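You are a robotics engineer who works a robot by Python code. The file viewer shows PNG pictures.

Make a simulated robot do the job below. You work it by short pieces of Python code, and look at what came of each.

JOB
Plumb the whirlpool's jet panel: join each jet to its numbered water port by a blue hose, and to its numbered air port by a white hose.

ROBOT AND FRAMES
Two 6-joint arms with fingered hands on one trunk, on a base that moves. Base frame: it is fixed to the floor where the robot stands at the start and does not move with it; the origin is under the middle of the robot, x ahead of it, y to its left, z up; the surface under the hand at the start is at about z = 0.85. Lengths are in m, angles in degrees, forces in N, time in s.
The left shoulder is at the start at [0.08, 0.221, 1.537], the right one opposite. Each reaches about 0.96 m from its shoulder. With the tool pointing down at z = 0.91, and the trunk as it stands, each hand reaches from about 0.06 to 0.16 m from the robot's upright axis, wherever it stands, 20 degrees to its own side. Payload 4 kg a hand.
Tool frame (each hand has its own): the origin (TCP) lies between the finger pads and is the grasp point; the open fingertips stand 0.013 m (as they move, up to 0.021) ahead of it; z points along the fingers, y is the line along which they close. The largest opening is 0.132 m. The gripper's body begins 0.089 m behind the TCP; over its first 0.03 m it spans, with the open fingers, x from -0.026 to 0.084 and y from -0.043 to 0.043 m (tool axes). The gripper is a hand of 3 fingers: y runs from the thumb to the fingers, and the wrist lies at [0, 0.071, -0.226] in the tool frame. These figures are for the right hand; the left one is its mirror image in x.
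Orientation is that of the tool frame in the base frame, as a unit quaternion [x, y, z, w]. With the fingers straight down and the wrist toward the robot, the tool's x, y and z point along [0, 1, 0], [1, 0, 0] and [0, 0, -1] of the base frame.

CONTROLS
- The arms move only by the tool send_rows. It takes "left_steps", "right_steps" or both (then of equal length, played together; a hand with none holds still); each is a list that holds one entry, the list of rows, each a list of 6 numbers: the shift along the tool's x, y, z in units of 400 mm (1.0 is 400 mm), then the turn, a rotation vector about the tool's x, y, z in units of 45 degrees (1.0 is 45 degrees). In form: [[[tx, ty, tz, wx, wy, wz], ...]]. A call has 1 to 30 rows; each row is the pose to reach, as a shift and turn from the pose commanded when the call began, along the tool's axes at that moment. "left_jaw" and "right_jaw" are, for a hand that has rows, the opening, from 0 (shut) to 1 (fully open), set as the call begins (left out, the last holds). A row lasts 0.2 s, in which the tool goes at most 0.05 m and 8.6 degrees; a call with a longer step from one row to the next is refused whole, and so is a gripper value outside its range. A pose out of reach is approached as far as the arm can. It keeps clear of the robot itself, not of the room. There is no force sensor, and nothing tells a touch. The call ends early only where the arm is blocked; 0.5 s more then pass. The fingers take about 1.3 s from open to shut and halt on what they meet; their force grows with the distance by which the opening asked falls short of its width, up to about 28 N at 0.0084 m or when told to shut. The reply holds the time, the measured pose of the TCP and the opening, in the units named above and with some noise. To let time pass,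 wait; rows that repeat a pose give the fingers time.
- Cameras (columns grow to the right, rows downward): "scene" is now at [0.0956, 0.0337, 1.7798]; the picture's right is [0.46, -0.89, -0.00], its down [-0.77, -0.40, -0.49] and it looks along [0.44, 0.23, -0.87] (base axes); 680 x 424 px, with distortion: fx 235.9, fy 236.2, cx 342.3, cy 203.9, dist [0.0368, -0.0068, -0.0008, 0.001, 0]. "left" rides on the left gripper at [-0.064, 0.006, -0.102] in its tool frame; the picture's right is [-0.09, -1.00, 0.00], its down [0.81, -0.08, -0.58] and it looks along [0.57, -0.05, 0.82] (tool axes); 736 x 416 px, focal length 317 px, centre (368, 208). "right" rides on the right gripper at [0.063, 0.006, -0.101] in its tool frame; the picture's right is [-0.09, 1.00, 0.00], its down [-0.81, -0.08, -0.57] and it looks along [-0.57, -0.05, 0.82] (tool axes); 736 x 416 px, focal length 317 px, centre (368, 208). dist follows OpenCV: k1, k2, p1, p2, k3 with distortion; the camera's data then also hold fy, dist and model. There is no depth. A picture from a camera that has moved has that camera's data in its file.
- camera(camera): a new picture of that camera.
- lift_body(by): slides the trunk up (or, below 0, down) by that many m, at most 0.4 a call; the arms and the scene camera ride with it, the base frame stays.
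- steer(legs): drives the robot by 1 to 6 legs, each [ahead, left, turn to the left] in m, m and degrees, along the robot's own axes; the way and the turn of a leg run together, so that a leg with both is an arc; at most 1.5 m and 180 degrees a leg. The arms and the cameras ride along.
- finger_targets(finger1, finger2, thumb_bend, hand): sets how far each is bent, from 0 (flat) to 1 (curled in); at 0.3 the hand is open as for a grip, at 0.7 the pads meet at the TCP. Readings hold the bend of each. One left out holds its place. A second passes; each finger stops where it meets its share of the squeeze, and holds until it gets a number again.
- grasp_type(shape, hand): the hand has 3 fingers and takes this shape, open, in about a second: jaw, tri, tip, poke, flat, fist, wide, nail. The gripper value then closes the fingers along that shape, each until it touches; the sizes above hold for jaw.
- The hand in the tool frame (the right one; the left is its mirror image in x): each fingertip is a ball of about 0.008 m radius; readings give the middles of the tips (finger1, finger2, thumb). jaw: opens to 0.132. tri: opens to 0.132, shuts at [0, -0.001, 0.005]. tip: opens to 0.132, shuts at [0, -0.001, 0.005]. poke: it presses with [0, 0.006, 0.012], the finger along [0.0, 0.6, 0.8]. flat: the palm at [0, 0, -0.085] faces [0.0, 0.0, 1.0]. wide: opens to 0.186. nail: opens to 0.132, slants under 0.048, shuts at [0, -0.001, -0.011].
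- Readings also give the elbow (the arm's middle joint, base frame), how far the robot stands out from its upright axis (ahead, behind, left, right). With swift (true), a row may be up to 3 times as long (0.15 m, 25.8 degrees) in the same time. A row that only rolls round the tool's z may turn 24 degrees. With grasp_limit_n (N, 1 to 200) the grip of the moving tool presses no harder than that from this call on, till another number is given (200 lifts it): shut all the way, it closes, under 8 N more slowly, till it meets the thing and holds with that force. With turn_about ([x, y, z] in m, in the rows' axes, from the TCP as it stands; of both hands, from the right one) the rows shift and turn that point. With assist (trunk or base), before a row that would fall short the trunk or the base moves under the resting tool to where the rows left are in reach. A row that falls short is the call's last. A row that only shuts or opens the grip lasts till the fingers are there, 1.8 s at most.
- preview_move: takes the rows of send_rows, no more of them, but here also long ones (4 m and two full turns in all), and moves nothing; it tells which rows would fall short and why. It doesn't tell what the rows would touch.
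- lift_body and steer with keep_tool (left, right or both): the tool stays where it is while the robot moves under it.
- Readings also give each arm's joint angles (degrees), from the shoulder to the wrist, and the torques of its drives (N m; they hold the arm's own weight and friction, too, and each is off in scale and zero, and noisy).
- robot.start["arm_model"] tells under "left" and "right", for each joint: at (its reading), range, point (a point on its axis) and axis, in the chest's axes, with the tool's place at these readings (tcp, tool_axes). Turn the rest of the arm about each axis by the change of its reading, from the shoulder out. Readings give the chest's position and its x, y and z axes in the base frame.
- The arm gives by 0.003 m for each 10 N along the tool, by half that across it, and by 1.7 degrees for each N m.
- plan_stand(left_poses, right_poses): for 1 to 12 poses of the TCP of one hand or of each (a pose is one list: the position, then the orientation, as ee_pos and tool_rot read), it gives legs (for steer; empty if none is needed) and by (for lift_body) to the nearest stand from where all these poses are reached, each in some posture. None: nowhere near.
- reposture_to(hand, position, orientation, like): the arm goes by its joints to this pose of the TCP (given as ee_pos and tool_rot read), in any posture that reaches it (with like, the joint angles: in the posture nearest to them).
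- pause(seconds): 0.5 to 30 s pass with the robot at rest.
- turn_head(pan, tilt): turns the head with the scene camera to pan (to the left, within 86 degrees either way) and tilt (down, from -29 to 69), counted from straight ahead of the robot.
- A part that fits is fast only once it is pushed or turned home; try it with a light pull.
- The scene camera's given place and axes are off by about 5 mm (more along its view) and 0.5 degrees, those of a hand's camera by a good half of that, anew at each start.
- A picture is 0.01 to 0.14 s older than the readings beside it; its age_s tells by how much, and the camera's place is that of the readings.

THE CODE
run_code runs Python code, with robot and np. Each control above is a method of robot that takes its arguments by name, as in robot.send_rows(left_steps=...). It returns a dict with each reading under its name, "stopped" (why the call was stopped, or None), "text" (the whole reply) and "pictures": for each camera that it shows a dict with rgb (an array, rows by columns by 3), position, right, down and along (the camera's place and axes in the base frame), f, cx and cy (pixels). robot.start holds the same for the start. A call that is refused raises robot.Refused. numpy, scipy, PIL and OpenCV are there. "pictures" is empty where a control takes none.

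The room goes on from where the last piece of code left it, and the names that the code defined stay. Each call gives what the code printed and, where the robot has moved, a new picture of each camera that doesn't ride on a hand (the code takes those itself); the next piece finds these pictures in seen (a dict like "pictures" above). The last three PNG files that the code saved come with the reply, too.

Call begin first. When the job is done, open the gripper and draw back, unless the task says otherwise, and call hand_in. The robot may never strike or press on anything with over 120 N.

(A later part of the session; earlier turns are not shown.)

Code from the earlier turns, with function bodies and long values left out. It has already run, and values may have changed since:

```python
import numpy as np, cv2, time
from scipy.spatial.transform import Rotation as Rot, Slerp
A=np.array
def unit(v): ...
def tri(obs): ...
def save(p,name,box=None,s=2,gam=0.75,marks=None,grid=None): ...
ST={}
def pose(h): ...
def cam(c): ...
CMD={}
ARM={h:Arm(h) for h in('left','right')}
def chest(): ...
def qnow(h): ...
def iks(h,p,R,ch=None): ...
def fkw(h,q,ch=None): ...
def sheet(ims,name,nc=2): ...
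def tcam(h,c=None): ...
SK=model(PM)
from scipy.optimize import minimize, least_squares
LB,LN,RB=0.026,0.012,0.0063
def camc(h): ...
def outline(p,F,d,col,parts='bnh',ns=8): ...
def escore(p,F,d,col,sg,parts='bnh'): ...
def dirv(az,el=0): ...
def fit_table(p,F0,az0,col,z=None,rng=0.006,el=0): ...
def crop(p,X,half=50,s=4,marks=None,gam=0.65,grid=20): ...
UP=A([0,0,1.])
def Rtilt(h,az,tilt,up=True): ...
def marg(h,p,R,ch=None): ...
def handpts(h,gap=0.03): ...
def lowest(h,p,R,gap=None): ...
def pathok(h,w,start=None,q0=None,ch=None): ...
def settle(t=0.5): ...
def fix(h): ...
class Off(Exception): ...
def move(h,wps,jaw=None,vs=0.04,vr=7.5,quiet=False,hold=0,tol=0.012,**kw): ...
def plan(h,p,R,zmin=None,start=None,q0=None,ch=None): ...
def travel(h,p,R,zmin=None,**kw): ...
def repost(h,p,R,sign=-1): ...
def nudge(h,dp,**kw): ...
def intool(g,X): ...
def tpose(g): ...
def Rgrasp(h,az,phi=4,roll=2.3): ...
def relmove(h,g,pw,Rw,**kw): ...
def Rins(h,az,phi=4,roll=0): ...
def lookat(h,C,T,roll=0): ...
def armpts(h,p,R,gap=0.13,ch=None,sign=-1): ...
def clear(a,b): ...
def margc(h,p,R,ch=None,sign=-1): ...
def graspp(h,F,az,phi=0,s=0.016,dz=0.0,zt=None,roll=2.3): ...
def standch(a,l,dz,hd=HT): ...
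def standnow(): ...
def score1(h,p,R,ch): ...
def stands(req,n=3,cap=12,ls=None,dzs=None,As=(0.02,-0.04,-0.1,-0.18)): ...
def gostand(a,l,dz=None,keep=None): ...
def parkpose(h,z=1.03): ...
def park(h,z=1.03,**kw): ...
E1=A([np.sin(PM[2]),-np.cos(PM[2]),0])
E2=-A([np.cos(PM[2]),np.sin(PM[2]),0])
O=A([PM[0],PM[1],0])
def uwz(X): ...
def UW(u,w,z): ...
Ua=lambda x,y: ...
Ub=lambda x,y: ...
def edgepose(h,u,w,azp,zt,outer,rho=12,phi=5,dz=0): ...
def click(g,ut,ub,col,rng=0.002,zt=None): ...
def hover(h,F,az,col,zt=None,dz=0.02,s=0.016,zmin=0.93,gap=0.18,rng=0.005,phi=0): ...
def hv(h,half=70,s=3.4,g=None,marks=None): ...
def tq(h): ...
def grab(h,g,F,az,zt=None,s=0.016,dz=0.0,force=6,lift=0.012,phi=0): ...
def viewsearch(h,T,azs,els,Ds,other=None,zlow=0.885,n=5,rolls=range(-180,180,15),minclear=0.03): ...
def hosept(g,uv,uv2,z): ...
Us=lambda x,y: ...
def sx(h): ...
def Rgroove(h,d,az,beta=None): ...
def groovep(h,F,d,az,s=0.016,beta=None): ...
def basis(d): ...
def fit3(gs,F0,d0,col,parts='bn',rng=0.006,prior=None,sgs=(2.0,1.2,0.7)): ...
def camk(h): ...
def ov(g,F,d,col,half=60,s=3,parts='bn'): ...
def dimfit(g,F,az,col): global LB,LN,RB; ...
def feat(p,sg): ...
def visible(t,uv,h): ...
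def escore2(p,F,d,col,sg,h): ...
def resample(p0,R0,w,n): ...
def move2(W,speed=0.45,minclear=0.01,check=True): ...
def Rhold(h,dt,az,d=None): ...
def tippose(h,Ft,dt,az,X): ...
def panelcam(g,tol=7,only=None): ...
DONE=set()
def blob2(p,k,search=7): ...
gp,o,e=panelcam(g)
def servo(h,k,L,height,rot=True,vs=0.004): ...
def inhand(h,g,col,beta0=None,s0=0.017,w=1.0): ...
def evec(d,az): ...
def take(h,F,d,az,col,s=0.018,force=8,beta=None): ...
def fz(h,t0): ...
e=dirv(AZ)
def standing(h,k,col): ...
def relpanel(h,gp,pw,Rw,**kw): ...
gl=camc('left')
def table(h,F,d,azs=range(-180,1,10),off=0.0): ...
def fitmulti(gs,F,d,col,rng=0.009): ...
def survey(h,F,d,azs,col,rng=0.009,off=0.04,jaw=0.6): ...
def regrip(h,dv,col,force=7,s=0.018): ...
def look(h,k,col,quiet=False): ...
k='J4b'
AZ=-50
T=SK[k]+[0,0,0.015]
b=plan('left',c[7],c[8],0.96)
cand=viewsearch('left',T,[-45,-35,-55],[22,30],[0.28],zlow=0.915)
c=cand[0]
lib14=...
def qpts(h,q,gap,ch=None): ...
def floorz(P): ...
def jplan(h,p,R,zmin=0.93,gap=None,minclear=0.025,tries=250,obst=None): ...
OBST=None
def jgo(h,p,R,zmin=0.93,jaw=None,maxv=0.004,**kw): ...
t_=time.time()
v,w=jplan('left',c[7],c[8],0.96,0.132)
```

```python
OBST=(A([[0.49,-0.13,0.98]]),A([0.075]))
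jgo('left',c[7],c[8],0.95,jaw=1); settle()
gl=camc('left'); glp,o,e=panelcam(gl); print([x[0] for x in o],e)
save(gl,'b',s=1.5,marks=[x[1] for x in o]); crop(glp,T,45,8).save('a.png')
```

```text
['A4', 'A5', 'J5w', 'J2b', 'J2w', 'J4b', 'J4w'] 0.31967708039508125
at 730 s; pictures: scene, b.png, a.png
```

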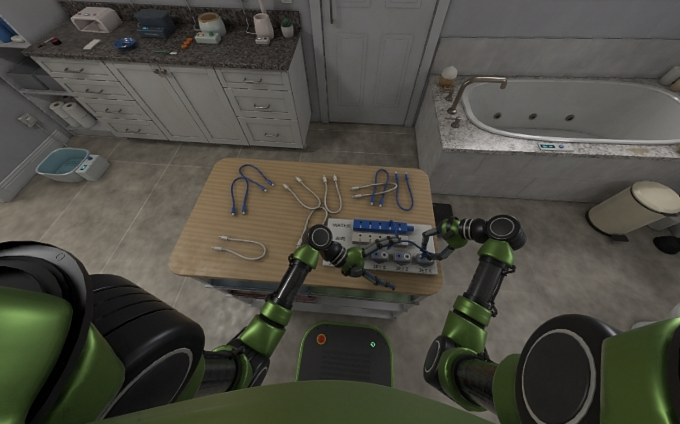

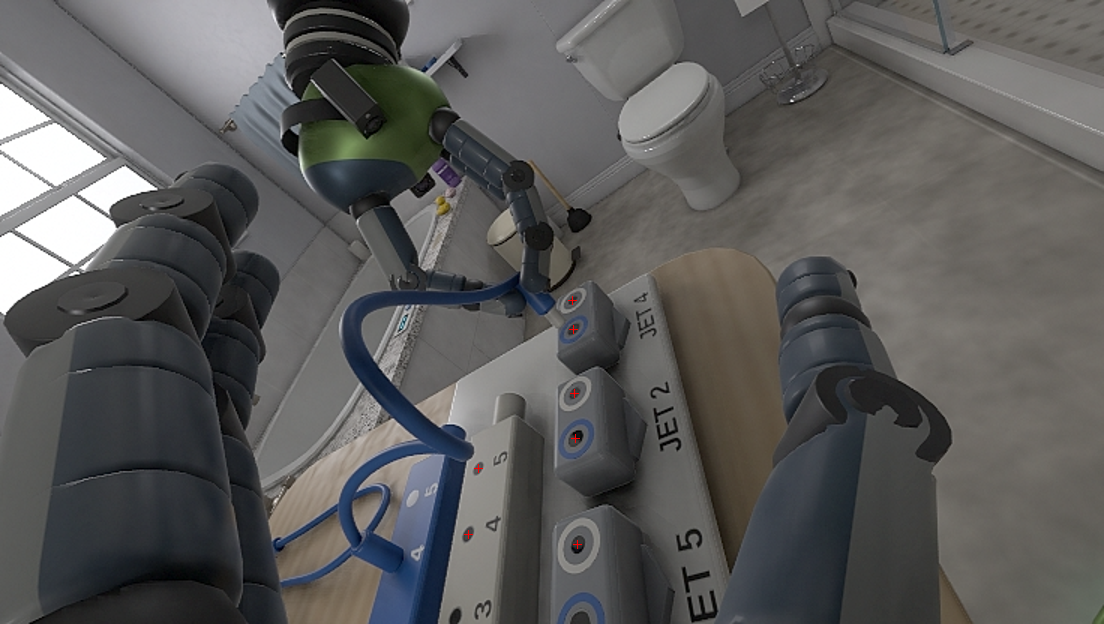

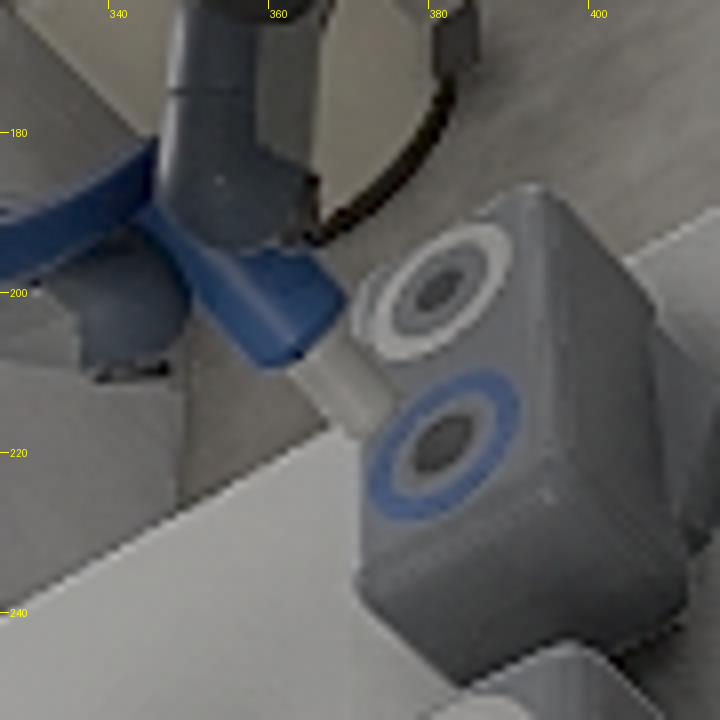

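```python
g=camc('right'); gp,o,e=panelcam(g); print(len(o),e)
Xb,e1=tri([(gp,383,202),(glp,346.5,184.5)]); Xf,e2=tri([(gp,377.5,162),(glp,365,203.5)]); print(Xb-SK[k],Xf-SK[k],e1,e2,np.linalg.norm(Xf-Xb))
def stereo(h,gp,go,F0,d0,col):
    t=dict(gp); a,b=basis(d0); tp,tR=tpose(gp); tc=dict(gp); tc.update(tcam(h))
    def un(x): return A(F0)+A(x[:3])/1000,unit(d0+a*x[3]*.02+b*x[4]*.02)
    def f(x,sg):
        F,d=un(x); return -escore2(tc,tR.inv().apply(F-tp),tR.inv().apply(d),col,sg,h)-escore(go,F,d,col,sg,'fn')
    x=np.zeros(5)
    for sg in(1.5,1.0,.7):
        r=minimize(f,x,args=(sg,),method='Nelder-Mead',options=dict(initial_simplex=np.vstack([x,x+np.diag([.6,.6,.6,2,2])*sg]),xatol=.05,fatol=2e-4)); x=r.x
    F,d=un(x); return F,d,tR.inv().apply(F-tp),tR.inv().apply(d),-r.fun
F,d,Ft,dt,sc=stereo('right',gp,glp,Xf,unit(Xf-Xb),'b'); print((F+d*LN-SK[k])*1000,d,Ft*1000,dt,sc,'axis at z=4.4:',(Ft-dt*(Ft[2]-.0044)/dt[2])*1000,ST['right_fingertips'])
sheet([ov(gp,F,d,'b',45,6),ov(glp,F,d,'b',45,6)],'a',2)
```

```text
7 0.581989697783456
[ 0.0021 -0.0014  0.0475] [-0.0002  0.0035  0.0251] [array([-0.0282, -0.0017]), array([ 0.0089, -0.0103])] [array([1.8551, 0.0604]), array([-0.6616,  0.7127])] 0.02306844086793592
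[-3.3709  9.9306 13.8069] [-0.1881  0.3586 -0.9143] [ 3.6611  0.7736 19.4931] [ 0.125  -0.037   0.9915] 1.0347545945286902 axis at z=4.4: [1.758  1.3366 4.4   ] [[0.0117, 0.0082, 0.0045], [-0.012, 0.0064, 0.0054], [-0.0004, -0.0112, 0.0036]]
at 730 s; pictures: a.png
```

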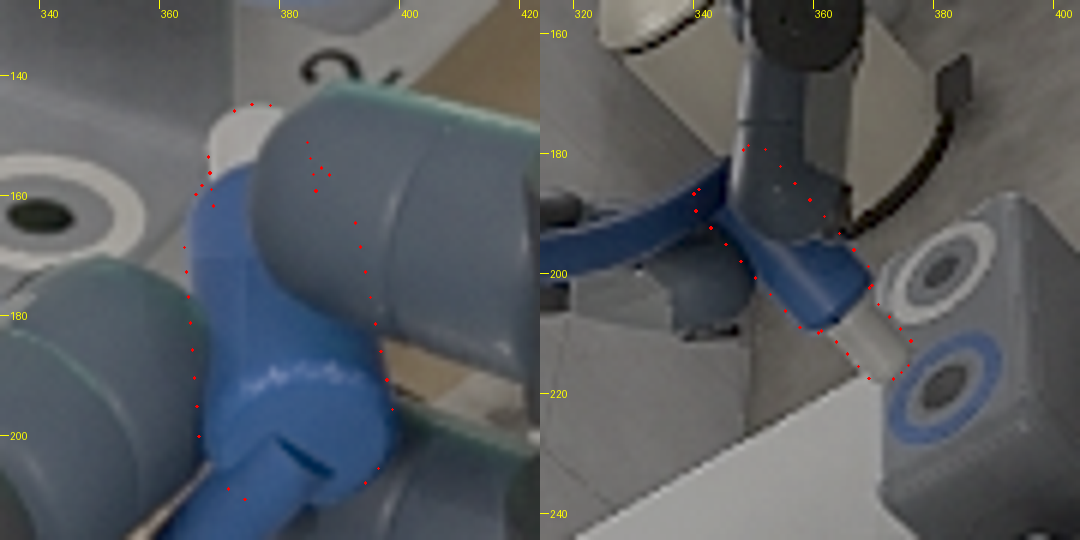

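```python
def look2(h,k,col,Ft,dt,quiet=False):
    o_='left' if h=='right' else 'right'
    g=camc(h); gp,o,e=panelcam(g); go=camc(o_); gop,o2,e2=panelcam(go)
    tp,tR=tpose(gp); F,d,Ft,dt,sc=stereo(h,gp,gop,tp+tR.apply(Ft),tR.apply(dt),col); tip=F+d*LN
    print('%s n=%d,%d'%(k,len(o),len(o2)),'tip',((tip-SK[k])*1000).round(1),'tilt',np.degrees(d[:2]).round(1),'beta %.1f'%np.degrees(np.arctan2(sx(h)*dt[0],dt[2])),'Ft',(Ft*1000).round(1),'sc %.2f'%sc)
    return dict(gp=gp,gop=gop,Ft=Ft,dt=dt,tip=tip,d=d,F=F,ims=[ov(gp,F,d,col,45,4),ov(gop,F,d,col,30,6)])
p,R=tippose('right',Ft,dt,AZ,SK[k]+[0,0,0.012]); print(pathok('right',[(p,R)]))
L=dict(Ft=Ft,dt=dt,tip=F+d*LN,d=d)
servo('right',k,L,0.009); L=look2('right',k,'b',Ft,dt); ims=L['ims']
servo('right',k,L,0.004); L=look2('right',k,'b',L['Ft'],L['dt']); ims+=L['ims']
sheet(ims,'a',4)
```

```text
(np.float64(16.408713875490335), np.float64(4.060456475568259), array([ 13.2914, -10.7553, 125.4259,  30.6312, -90.3983, 143.2464]))
J4b n=7,7 tip [0.9 0.1 8.2] tilt [-1.1  1.8] beta 5.8 Ft [ 3.8  0.8 18.7] sc 1.05
J4b n=7,7 tip [-0.4 -0.8  3.8] tilt [-0.7  0.1] beta 5.3 Ft [ 3.6  0.9 19.1] sc 1.00
at 735 s; pictures: scene, a.png
```

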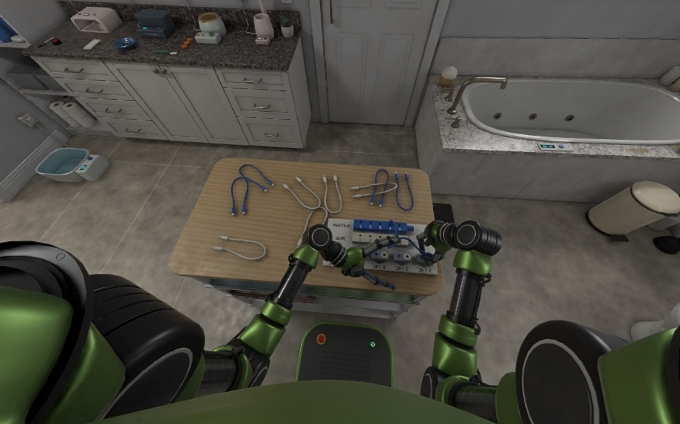

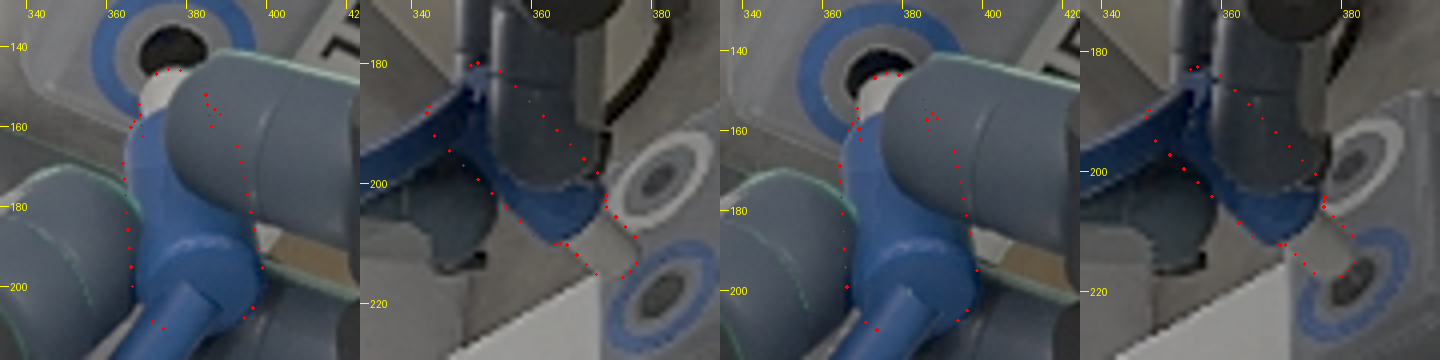

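```python
servo('right',k,L,0.002,rot=False); t0=tq('right'); ims=[]
for i in range(3):
    nudge('right',[0,0,-0.003],vs=0.002,quiet=True); settle(); f=fz('right',t0); print(i,'F %.1f'%f,((pose('right')[0]-CMD['right'][0])*1000).round(1))
    ims.append(crop(camc('left'),SK[k]+UP*0.01,30,6))
    if f>3.5: break
ims.append(crop(camc('right'),(378,170),45,4))
sheet(ims,'a',4)
```

```text
0 F -0.4 [0.5 1.7 1.7]
1 F 2.3 [-0.1 -0.5  1.6]
2 F 3.0 [-0.3  0.6  1.6]
at 740 s; pictures: scene, a.png
```

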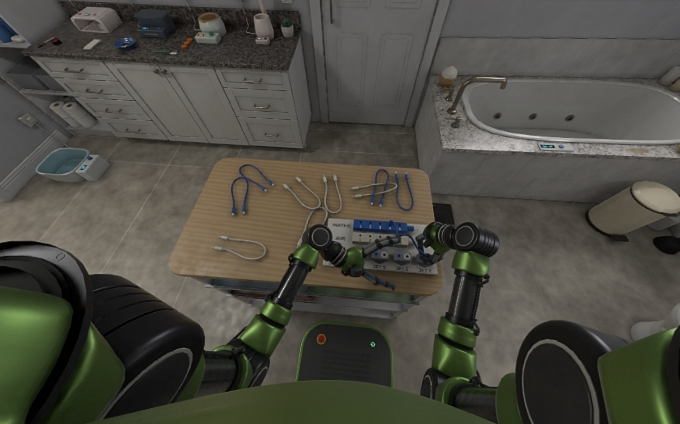

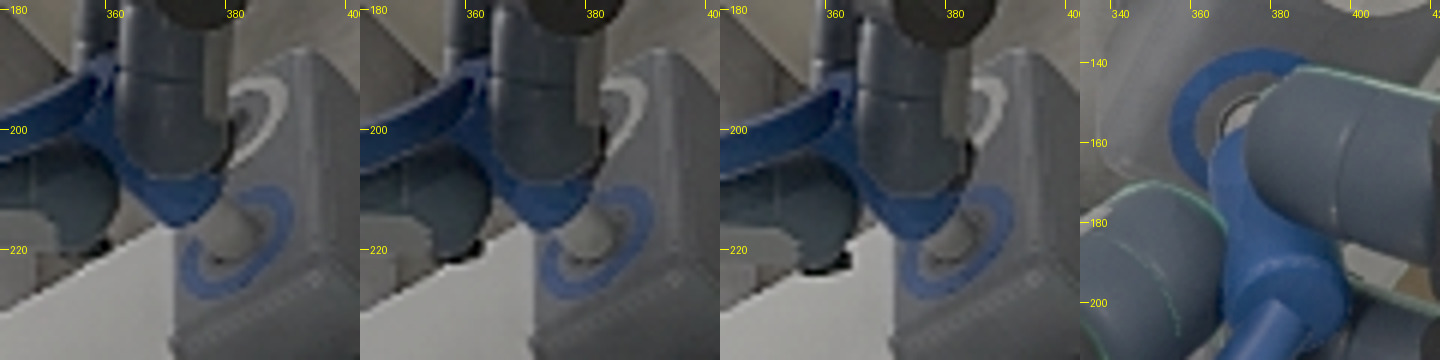

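View /workdir/runs/start0/lib.py

```text
     1	
     2	import numpy as np, cv2, time
     3	from PIL import Image, ImageDraw
     4	from scipy.spatial.transform import Rotation as Rot, Slerp
     5	np.set_printoptions(precision=4,suppress=True,linewidth=150)
     6	A=np.array
     7	def unit(v):
     8	    v=A(v,float); return v/np.linalg.norm(v)
     9	def ray(p,u,v):
    10	    if 'dist' in p and p['dist'] is not None:
    11	        K=A([[p['f'],0,p['cx']],[0,p.get('fy',p['f']),p['cy']],[0,0,1]])
    12	        x,y=cv2.undistortPoints(A([[[u,v]]],float),K,A(p['dist']))[0,0]
    13	    else:
    14	        x,y=(u-p['cx'])/p['f'],(v-p['cy'])/p['f']
    15	    return unit(A(p['along'])+x*A(p['right'])+y*A(p['down']))
    16	def onz(p,u,v,z):
    17	    d=ray(p,u,v); o=A(p['position']); return o+d*(z-o[2])/d[2]
    18	def proj(p,X):
    19	    X=A(X,float); d=X-A(p['position'])
    20	    z=d@A(p['along']); x=d@A(p['right'])/z; y=d@A(p['down'])/z
    21	    if 'dist' in p and p['dist'] is not None:
    22	        k1,k2,p1,p2,k3=p['dist']; r2=x*x+y*y; s=1+k1*r2+k2*r2*r2+k3*r2**3
    23	        x,y=x*s+2*p1*x*y+p2*(r2+2*x*x), y*s+p1*(r2+2*y*y)+2*p2*x*y
    24	    return np.stack([p['cx']+p['f']*x,p['cy']+p.get('fy',p['f'])*y],-1)
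    25	def tri(obs):
    26	    M=np.zeros((3,3));b=np.zeros(3)
    27	    for p,u,v in obs:
    28	        d=ray(p,u,v);Q=np.eye(3)-np.outer(d,d);M+=Q;b+=Q@A(p['position'])
    29	    X=np.linalg.solve(M,b)
    30	    return X,[proj(p,X)-A([u,v]) for p,u,v in obs]
    31	def save(p,name,box=None,s=2,gam=0.75,marks=None,grid=None):
    32	    im=p['rgb']
    33	    if box is None: box=(0,0,im.shape[1],im.shape[0])
    34	    x0,y0,x1,y1=[int(round(b)) for b in box]
    35	    im=(255*(im/255.)**gam).astype(np.uint8)
    36	    I=Image.fromarray(im).crop((x0,y0,x1,y1)).resize((int((x1-x0)*s),int((y1-y0)*s)),Image.BICUBIC)
    37	    D=ImageDraw.Draw(I)
    38	    if grid:
    39	        for x in range((x0//grid+1)*grid,x1,grid):
    40	            X=(x+.5-x0)*s; D.line([X,0,X,8],fill=(255,255,0)); D.text((X+2,8),str(x),fill=(255,255,0))
    41	        for y in range((y0//grid+1)*grid,y1,grid):
    42	            Y=(y+.5-y0)*s; D.line([0,Y,8,Y],fill=(255,255,0)); D.text((10,Y-5),str(y),fill=(255,255,0))
    43	    if marks is not None:
    44	        for m in marks:
    45	            X,Y=(m[0]+.5-x0)*s,(m[1]+.5-y0)*s
    46	            D.line([X-4,Y,X+4,Y],fill=(255,0,0));D.line([X,Y-4,X,Y+4],fill=(255,0,0))
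    47	    if name: I.save(name+'.png')
    48	    return I
    49	
```

View /workdir/runs/start0/lib10.py

```text
     1	
     2	HT=7.36; nT=dirv(HT); lT=dirv(HT+90)
     3	def standch(a,l,dz,hd=HT):
     4	    return (nT*a+lT*l+A([0.004*np.cos(np.radians(hd)),0,1.5364+dz]),Rot.from_euler('z',hd,degrees=True).as_matrix())
     5	def standnow():
     6	    x,y,hd=ST['robot x, y, heading']; P=A([x,y,0]); return P@nT,P@lT,ST['chest position'][2]-1.5364,hd
     7	def score1(h,p,R,ch):
     8	    c,C=ch; w=C.T@(p+R.apply(ARM[h].wt)-c); D=np.linalg.norm(w-ARM[h].pt[1])
     9	    so=[(q,m) for q,m in iks(h,p,R,ch) if q[4]<0]
    10	    if not so: return -99
    11	    q,m=so[0]
    12	    # keep the elbow from folding into the trunk and the wrist from its straight place
    13	    inward=-q[0] 
    14	    return min(m,(0.716-D)*600,abs(q[4])-8,(50-inward),q[1]+25)
    15	def stands(req,n=3,cap=12,ls=None,dzs=None,As=(0.02,-0.04,-0.1,-0.18)):
    16	    a0,l0,z0,_=standnow(); out=[]
    17	    for a in As:
    18	      for l in (np.arange(-0.3,0.61,0.05) if ls is None else ls):
    19	        for dz in (np.arange(-0.25,0.046,0.049) if dzs is None else dzs):
    20	            ch=standch(a,l,dz); m=999
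    21	            for h,p,R in req:
    22	                m=min(m,score1(h,A(p),R,ch))
    23	                if m<0: break
    24	            if m>0: out.append((min(m,cap)-5*abs(l-l0)-5*abs(a-a0)-5*abs(dz-z0),round(m),round(a,3),round(l,3),round(dz,3)))
    25	    return sorted(out,reverse=True)[:n]
    26	def gostand(a,l,dz=None,keep=None):
    27	    x,y,hd=ST['robot x, y, heading']; d=nT*a+lT*l-A([x,y,0]); kw={'keep_tool':keep} if keep else {}
    28	    def lift():
    29	        if dz is not None:
    30	            by=dz-(ST['chest position'][2]-1.5364)
    31	            if abs(by)>0.01:
    32	                r=upd(robot.lift_body(by=float(by),**kw))
    33	                if r['stopped']: print('LIFT',r['stopped'])
    34	    up=dz is not None and dz>ST['chest position'][2]-1.5364
    35	    if up: lift()
    36	    if np.linalg.norm(d)>0.015 or abs(hd-HT)>1.5:
    37	        m=np.radians((hd+HT)/2)
    38	        r=upd(robot.steer(legs=[[float(d[0]*np.cos(m)+d[1]*np.sin(m)),float(-d[0]*np.sin(m)+d[1]*np.cos(m)),float(HT-hd)]],**kw))
    39	        if r['stopped']: print('STEER',r['stopped'])
    40	    if not up: lift()
    41	    settle(); fix('left'); fix('right'); print('stand',np.round(standnow(),3))
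    42	
```

View /workdir/runs/start0/lib11.py

```text
     1	
     2	def basis(d):
     3	    d=unit(d); a=unit(np.cross(d,[1,0,0]) if abs(d[0])<.8 else np.cross(d,[0,1,0])); return a,np.cross(d,a)
     4	def fit3(gs,F0,d0,col,parts='bn',rng=0.006,prior=None,sgs=(2.0,1.2,0.7)):
     5	    a,b=basis(d0); d0=unit(d0); C0=A(F0)-d0*0.007
     6	    def un(x):
     7	        d=unit(d0+a*x[3]*.02+b*x[4]*.02); return C0+A(x[:3])/1000+d*0.007,d
     8	    def f(x,sg):
     9	        F,d=un(x); v=-np.mean([escore(g,F,d,col,sg,parts) for g in gs])
    10	        return v+(prior(F,d) if prior else 0)
    11	    x=np.zeros(5)
    12	    if rng>0:
    13	        # place the plug in each picture on its own, then intersect the rays
    14	        obs=[]
    15	        for g in gs:
    16	            gr=np.arange(-rng,rng+1e-9,0.0015)
    17	            sc,off=max([(escore(g,A(F0)+g['right']*i+g['down']*j,d0,col,2.0,parts),(i,j)) for i in gr for j in gr])
    18	            obs.append((g,*proj(g,C0+g['right']*off[0]+g['down']*off[1]))); last=g['right']*off[0]+g['down']*off[1]
    19	        x[:3]=((tri(obs)[0]-C0) if len(gs)>1 else last)*1000
    20	    for sg in sgs:
    21	        for rep in range(2):
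    22	            r=minimize(f,x,args=(sg,),method='Nelder-Mead',options=dict(initial_simplex=np.vstack([x,x+np.diag([.6,.6,.6,2,2])*sg]),xatol=.05,fatol=2e-4,maxfev=400)); x=r.x
    23	    F,d=un(x); return F,d,-r.fun
    24	def camk(h):
    25	    """picture whose camera pose comes from the commanded tool pose"""
    26	    g=camc(h); t=tcam(h); p,R=CMD[h]; q=dict(g); q['meas']=g
    27	    q['position']=p+R.apply(t['position'])
    28	    for k in('right','down','along'): q[k]=R.apply(t[k])
    29	    return q
    30	def ov(g,F,d,col,half=60,s=3,parts='bn'): return crop(g,A(F)-unit(d)*0.007,half,s,outline(g,F,d,col,parts)[0])
    31	
```

```python
import inspect
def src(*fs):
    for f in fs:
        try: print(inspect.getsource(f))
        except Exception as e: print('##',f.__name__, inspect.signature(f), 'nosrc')
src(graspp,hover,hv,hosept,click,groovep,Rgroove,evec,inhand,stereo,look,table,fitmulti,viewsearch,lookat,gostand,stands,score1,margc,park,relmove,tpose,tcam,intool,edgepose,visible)
```

```text
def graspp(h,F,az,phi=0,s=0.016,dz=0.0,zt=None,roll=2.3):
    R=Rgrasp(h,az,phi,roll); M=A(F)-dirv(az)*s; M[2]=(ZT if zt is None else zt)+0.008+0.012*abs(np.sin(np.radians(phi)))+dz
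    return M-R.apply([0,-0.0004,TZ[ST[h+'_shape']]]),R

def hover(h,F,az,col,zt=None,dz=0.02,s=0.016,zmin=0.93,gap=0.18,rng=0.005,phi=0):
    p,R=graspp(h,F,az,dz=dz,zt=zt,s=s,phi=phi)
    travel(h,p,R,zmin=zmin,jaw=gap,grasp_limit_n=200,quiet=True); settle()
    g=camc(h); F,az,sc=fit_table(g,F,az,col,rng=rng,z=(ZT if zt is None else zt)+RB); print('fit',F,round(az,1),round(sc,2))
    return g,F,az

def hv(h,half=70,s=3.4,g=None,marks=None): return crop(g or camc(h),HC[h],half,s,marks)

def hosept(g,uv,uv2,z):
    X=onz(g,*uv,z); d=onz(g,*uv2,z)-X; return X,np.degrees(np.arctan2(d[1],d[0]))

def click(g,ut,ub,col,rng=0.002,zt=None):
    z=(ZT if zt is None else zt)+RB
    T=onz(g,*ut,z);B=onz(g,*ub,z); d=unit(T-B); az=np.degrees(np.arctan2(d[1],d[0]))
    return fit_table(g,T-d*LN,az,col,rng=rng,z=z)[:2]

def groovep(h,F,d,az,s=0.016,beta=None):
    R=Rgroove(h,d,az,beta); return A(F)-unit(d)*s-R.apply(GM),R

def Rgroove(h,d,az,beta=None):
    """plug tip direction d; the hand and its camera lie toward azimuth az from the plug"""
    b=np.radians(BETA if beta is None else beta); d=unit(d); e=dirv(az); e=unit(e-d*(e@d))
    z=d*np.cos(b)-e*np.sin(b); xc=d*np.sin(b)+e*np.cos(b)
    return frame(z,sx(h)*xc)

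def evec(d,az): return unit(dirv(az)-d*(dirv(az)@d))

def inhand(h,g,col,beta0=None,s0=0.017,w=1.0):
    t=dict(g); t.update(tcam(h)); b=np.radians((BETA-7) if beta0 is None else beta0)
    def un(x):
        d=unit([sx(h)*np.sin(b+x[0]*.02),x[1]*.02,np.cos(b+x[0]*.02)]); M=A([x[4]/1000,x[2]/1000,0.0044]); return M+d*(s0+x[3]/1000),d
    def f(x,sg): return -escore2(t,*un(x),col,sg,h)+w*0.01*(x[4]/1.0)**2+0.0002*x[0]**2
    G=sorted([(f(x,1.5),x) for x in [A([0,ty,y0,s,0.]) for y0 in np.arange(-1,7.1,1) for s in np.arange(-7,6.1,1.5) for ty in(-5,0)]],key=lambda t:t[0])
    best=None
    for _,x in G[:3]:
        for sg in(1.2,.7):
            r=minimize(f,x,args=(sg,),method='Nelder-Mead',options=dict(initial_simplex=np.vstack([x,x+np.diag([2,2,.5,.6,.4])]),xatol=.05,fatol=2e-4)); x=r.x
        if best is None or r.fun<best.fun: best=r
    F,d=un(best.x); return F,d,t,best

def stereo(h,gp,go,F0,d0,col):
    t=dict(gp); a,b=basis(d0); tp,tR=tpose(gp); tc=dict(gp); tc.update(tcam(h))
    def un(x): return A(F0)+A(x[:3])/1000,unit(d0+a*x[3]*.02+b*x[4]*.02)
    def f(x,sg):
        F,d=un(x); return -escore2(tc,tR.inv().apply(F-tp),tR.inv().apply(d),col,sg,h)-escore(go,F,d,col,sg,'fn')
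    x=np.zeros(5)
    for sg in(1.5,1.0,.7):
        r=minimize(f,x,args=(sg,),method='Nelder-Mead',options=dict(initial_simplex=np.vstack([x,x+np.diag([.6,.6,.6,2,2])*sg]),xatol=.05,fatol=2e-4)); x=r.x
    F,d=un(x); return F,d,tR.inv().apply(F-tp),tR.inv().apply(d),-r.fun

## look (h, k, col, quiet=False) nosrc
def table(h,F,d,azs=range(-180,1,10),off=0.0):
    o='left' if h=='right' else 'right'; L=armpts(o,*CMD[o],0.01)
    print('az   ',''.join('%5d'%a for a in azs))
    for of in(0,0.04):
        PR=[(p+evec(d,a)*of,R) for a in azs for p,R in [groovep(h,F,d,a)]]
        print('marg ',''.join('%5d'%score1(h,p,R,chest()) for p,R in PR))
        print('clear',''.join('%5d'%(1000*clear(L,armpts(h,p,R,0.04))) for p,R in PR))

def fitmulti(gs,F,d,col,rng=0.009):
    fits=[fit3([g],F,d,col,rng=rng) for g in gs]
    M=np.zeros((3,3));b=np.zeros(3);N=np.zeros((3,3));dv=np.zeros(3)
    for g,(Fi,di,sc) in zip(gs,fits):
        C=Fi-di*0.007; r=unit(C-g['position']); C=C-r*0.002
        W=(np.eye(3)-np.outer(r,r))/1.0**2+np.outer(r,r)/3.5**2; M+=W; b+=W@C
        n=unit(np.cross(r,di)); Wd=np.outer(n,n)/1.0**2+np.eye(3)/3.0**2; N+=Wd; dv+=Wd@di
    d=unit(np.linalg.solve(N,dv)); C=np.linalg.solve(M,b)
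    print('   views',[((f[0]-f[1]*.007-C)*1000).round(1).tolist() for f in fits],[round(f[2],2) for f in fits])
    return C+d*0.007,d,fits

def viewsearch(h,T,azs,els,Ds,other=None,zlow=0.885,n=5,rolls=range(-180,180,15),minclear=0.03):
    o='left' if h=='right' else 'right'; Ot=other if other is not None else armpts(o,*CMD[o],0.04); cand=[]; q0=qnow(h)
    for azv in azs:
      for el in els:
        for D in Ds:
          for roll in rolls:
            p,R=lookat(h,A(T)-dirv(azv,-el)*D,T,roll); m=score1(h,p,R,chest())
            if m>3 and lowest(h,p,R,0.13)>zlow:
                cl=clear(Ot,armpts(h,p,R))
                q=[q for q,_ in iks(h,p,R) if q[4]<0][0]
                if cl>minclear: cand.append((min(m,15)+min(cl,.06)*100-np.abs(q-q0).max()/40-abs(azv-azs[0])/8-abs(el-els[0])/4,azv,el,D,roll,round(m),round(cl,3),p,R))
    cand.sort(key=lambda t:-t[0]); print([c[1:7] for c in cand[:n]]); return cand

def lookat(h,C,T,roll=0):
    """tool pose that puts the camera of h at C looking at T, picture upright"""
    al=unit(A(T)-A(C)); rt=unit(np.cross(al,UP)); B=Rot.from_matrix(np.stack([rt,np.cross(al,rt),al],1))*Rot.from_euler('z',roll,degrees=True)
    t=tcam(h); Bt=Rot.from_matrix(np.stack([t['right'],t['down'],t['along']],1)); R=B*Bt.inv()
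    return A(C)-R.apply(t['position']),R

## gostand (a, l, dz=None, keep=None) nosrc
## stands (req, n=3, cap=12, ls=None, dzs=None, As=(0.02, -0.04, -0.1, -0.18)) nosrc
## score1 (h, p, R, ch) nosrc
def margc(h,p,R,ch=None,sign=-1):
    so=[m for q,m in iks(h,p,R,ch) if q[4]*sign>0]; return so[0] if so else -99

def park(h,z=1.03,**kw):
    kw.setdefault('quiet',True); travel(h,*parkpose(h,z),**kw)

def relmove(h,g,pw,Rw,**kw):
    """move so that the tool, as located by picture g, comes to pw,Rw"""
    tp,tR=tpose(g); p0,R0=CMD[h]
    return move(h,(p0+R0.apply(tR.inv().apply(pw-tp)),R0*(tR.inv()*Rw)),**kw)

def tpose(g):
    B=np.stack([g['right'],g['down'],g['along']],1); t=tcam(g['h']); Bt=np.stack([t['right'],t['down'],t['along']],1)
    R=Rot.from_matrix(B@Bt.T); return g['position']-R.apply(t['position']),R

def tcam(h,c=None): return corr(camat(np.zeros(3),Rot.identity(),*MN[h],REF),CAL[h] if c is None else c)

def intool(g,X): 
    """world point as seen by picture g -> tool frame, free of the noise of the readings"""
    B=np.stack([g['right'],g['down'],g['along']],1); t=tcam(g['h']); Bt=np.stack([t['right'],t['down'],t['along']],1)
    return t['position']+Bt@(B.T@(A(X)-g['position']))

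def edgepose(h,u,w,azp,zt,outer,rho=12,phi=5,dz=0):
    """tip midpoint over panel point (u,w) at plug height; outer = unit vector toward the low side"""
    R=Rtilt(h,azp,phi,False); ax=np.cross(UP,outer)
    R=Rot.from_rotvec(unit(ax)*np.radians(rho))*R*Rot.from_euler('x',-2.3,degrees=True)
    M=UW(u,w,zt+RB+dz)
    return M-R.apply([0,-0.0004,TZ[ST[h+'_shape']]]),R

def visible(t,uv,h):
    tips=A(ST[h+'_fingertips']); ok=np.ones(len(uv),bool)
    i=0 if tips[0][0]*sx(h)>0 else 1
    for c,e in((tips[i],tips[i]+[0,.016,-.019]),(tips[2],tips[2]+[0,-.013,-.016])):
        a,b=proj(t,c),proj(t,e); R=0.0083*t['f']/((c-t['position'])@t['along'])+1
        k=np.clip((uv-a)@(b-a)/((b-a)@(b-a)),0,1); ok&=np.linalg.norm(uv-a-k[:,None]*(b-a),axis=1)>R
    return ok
at 740 s; pictures: none, as the robot has not moved
```

```python
h='right'
print('fz',fz(h,t0),ST['right_fingertips'])
move('right',CMD['right'],jaw=0,hold=5,grasp_limit_n=14,quiet=True); settle()
print('fz',fz(h,t0),ST['right_fingertips'])
ims=[crop(camc('left'),SK[k]+UP*0.012,50,4.5)]
for i in range(5):
    nudge(h,[0,0,-0.0025],vs=0.002,quiet=True); settle()
    f=fz(h,t0); print(i,'fz %.1f'%f,'lag',((pose(h)[0]-CMD[h][0])*1000).round(1),ST['right_finger_gap'])
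    ims.append(crop(camc('left'),SK[k]+UP*0.012,50,4.5))
    if f>16: break
sheet(ims,'a',3)
```

```text
fz 3.019953856978145 [[0.0119, 0.0067, 0.0055], [-0.012, 0.0064, 0.0054], [0.0002, -0.0107, 0.0029]]
fz 1.973130200735209 [[0.0119, 0.0067, 0.0055], [-0.0123, 0.0031, 0.0049], [-0.0002, -0.0096, 0.0032]]
0 fz 4.8 lag [ 0.  -0.3  4.4] 0.003
1 fz 8.1 lag [1.4 0.3 4.1] 0.0031
2 fz 12.1 lag [1.6 1.9 6.7] 0.0031
3 fz 11.3 lag [1.4 0.1 6.5] 0.0031
4 fz 14.0 lag [2.  0.3 6.5] 0.0031
at 748 s; pictures: scene, a.png
```

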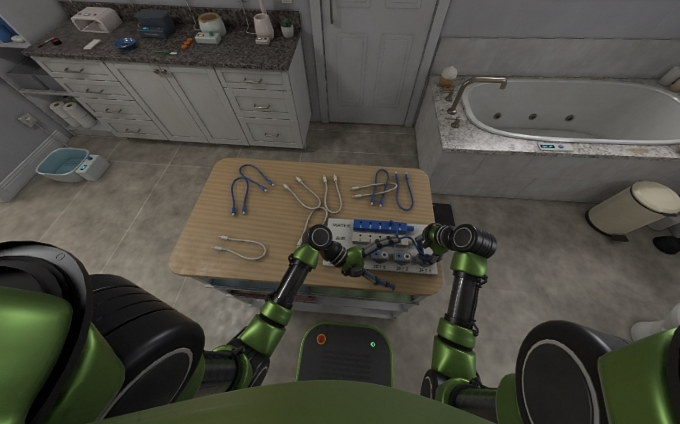

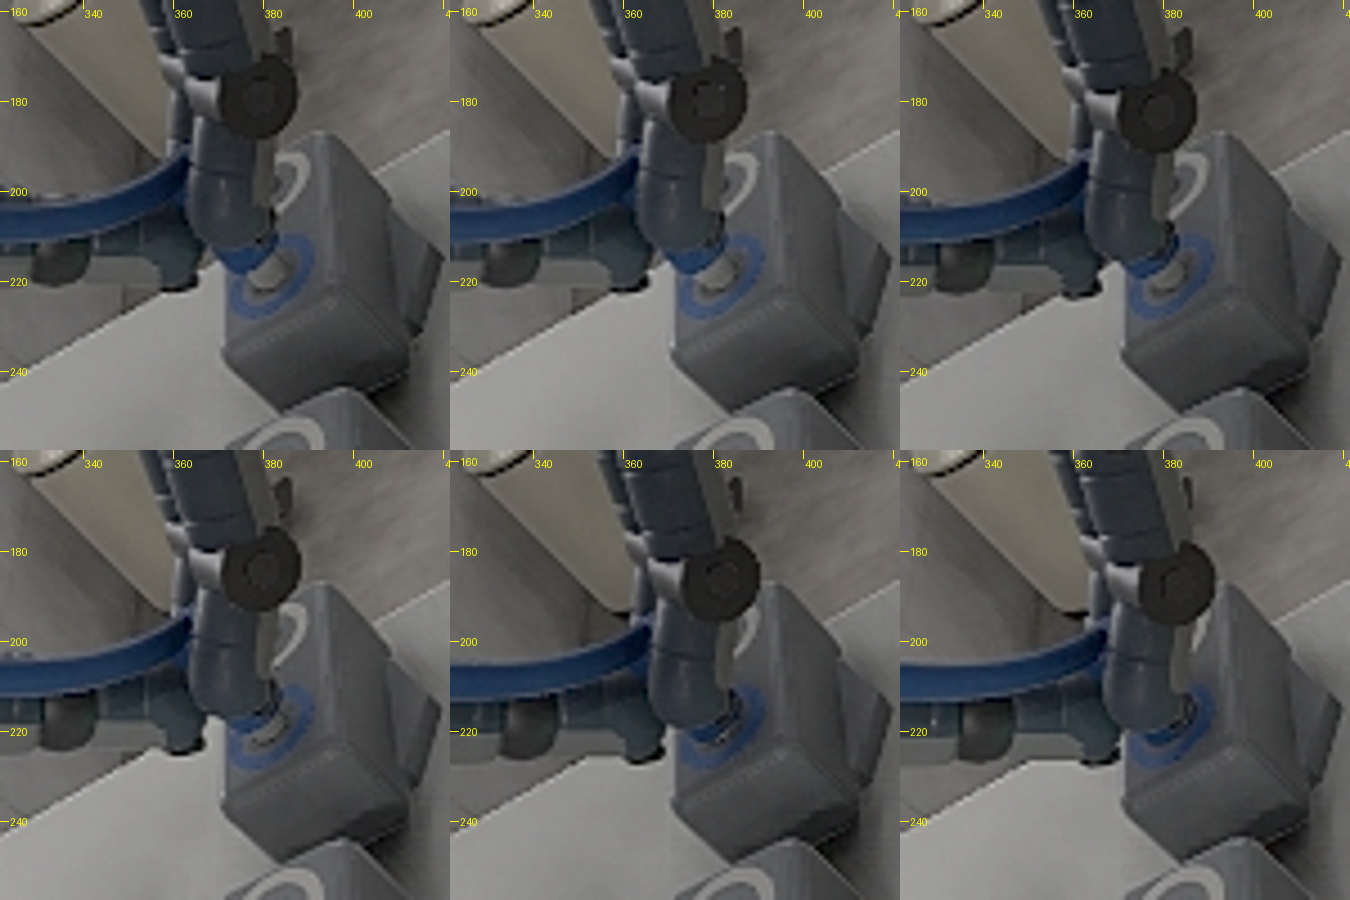

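```python
nudge(h,[0,0,-0.003],vs=0.002,quiet=True); settle()
print('fz %.1f'%fz(h,t0),'lag',((pose(h)[0]-CMD[h][0])*1000).round(1),ST['right_fingertips'])
ims=[crop(camc('left'),SK[k]+UP*0.012,50,4.5)]
nudge(h,[0,0,0.008],vs=0.003,quiet=True); settle(); print('fz %.1f'%fz(h,t0))
move(h,CMD[h],jaw=0.27,hold=5,quiet=True,grasp_limit_n=200); settle()
ims.append(crop(camc('left'),SK[k]+UP*0.012,50,4.5))
S=standing('right',k,'b'); ims.append(S['im'])
S2=standing('left',k,'b'); ims.append(S2['im'])
sheet(ims,'a',2)
```

```text
fz 18.8 lag [0.9 0.7 8.1] [[0.0119, 0.0067, 0.0055], [-0.0117, 0.002, 0.003], [-0.0001, -0.0088, 0.0015]]
fz 4.6
standing J4b n=8 gap -0.8 mm tilt [1.2 0.1] off [-0.1  0. ] sc 0.53
standing J4b n=6 gap 1.0 mm tilt [ 1.4 -0.7] off [-0.  -0.1] sc 0.53
at 753 s; pictures: scene, a.png
```

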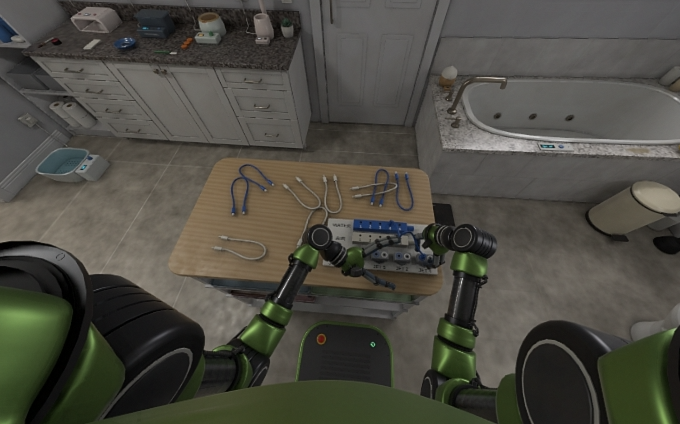

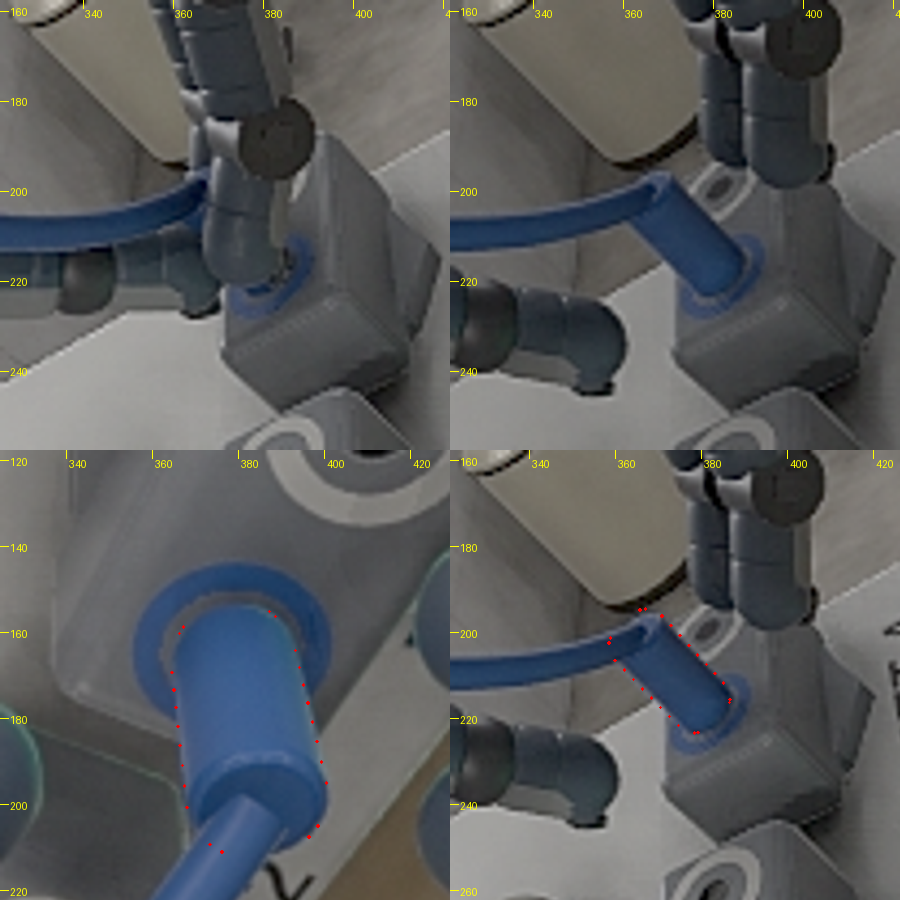

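```python
DONE.add('J4b')
move(h,CMD[h],jaw=0.4,hold=2,quiet=True)
e=dirv(-50)
move(h,[(CMD[h][0]+e*0.025+UP*0.02,CMD[h][1]),(CMD[h][0]+e*0.10+UP*0.09,CMD[h][1])],vs=0.015); settle()
gr=camc('right'); gl=camc('left'); save(gr,'a',s=1.6,grid=50); save(gl,'b',s=1.6,grid=50)
gs=cam('scene'); save(gs,'s',box=(160,140,460,320),s=4.5,grid=20)
```

```text
right p [ 0.5152 -0.305   1.0022] x [ 0.64 -0.76 -0.1 ] z [-0.09  0.06 -0.99] gap 0.0522 q [24.3, 4.0, 0.0, 121.4, 35.4, -103.6, 139.9] t 756.8
   err mm [-1.5  1.7  0.1] deg [ 0.2 -0.2 -0.2]
at 757 s; pictures: scene, a.png, b.png, s.png
```

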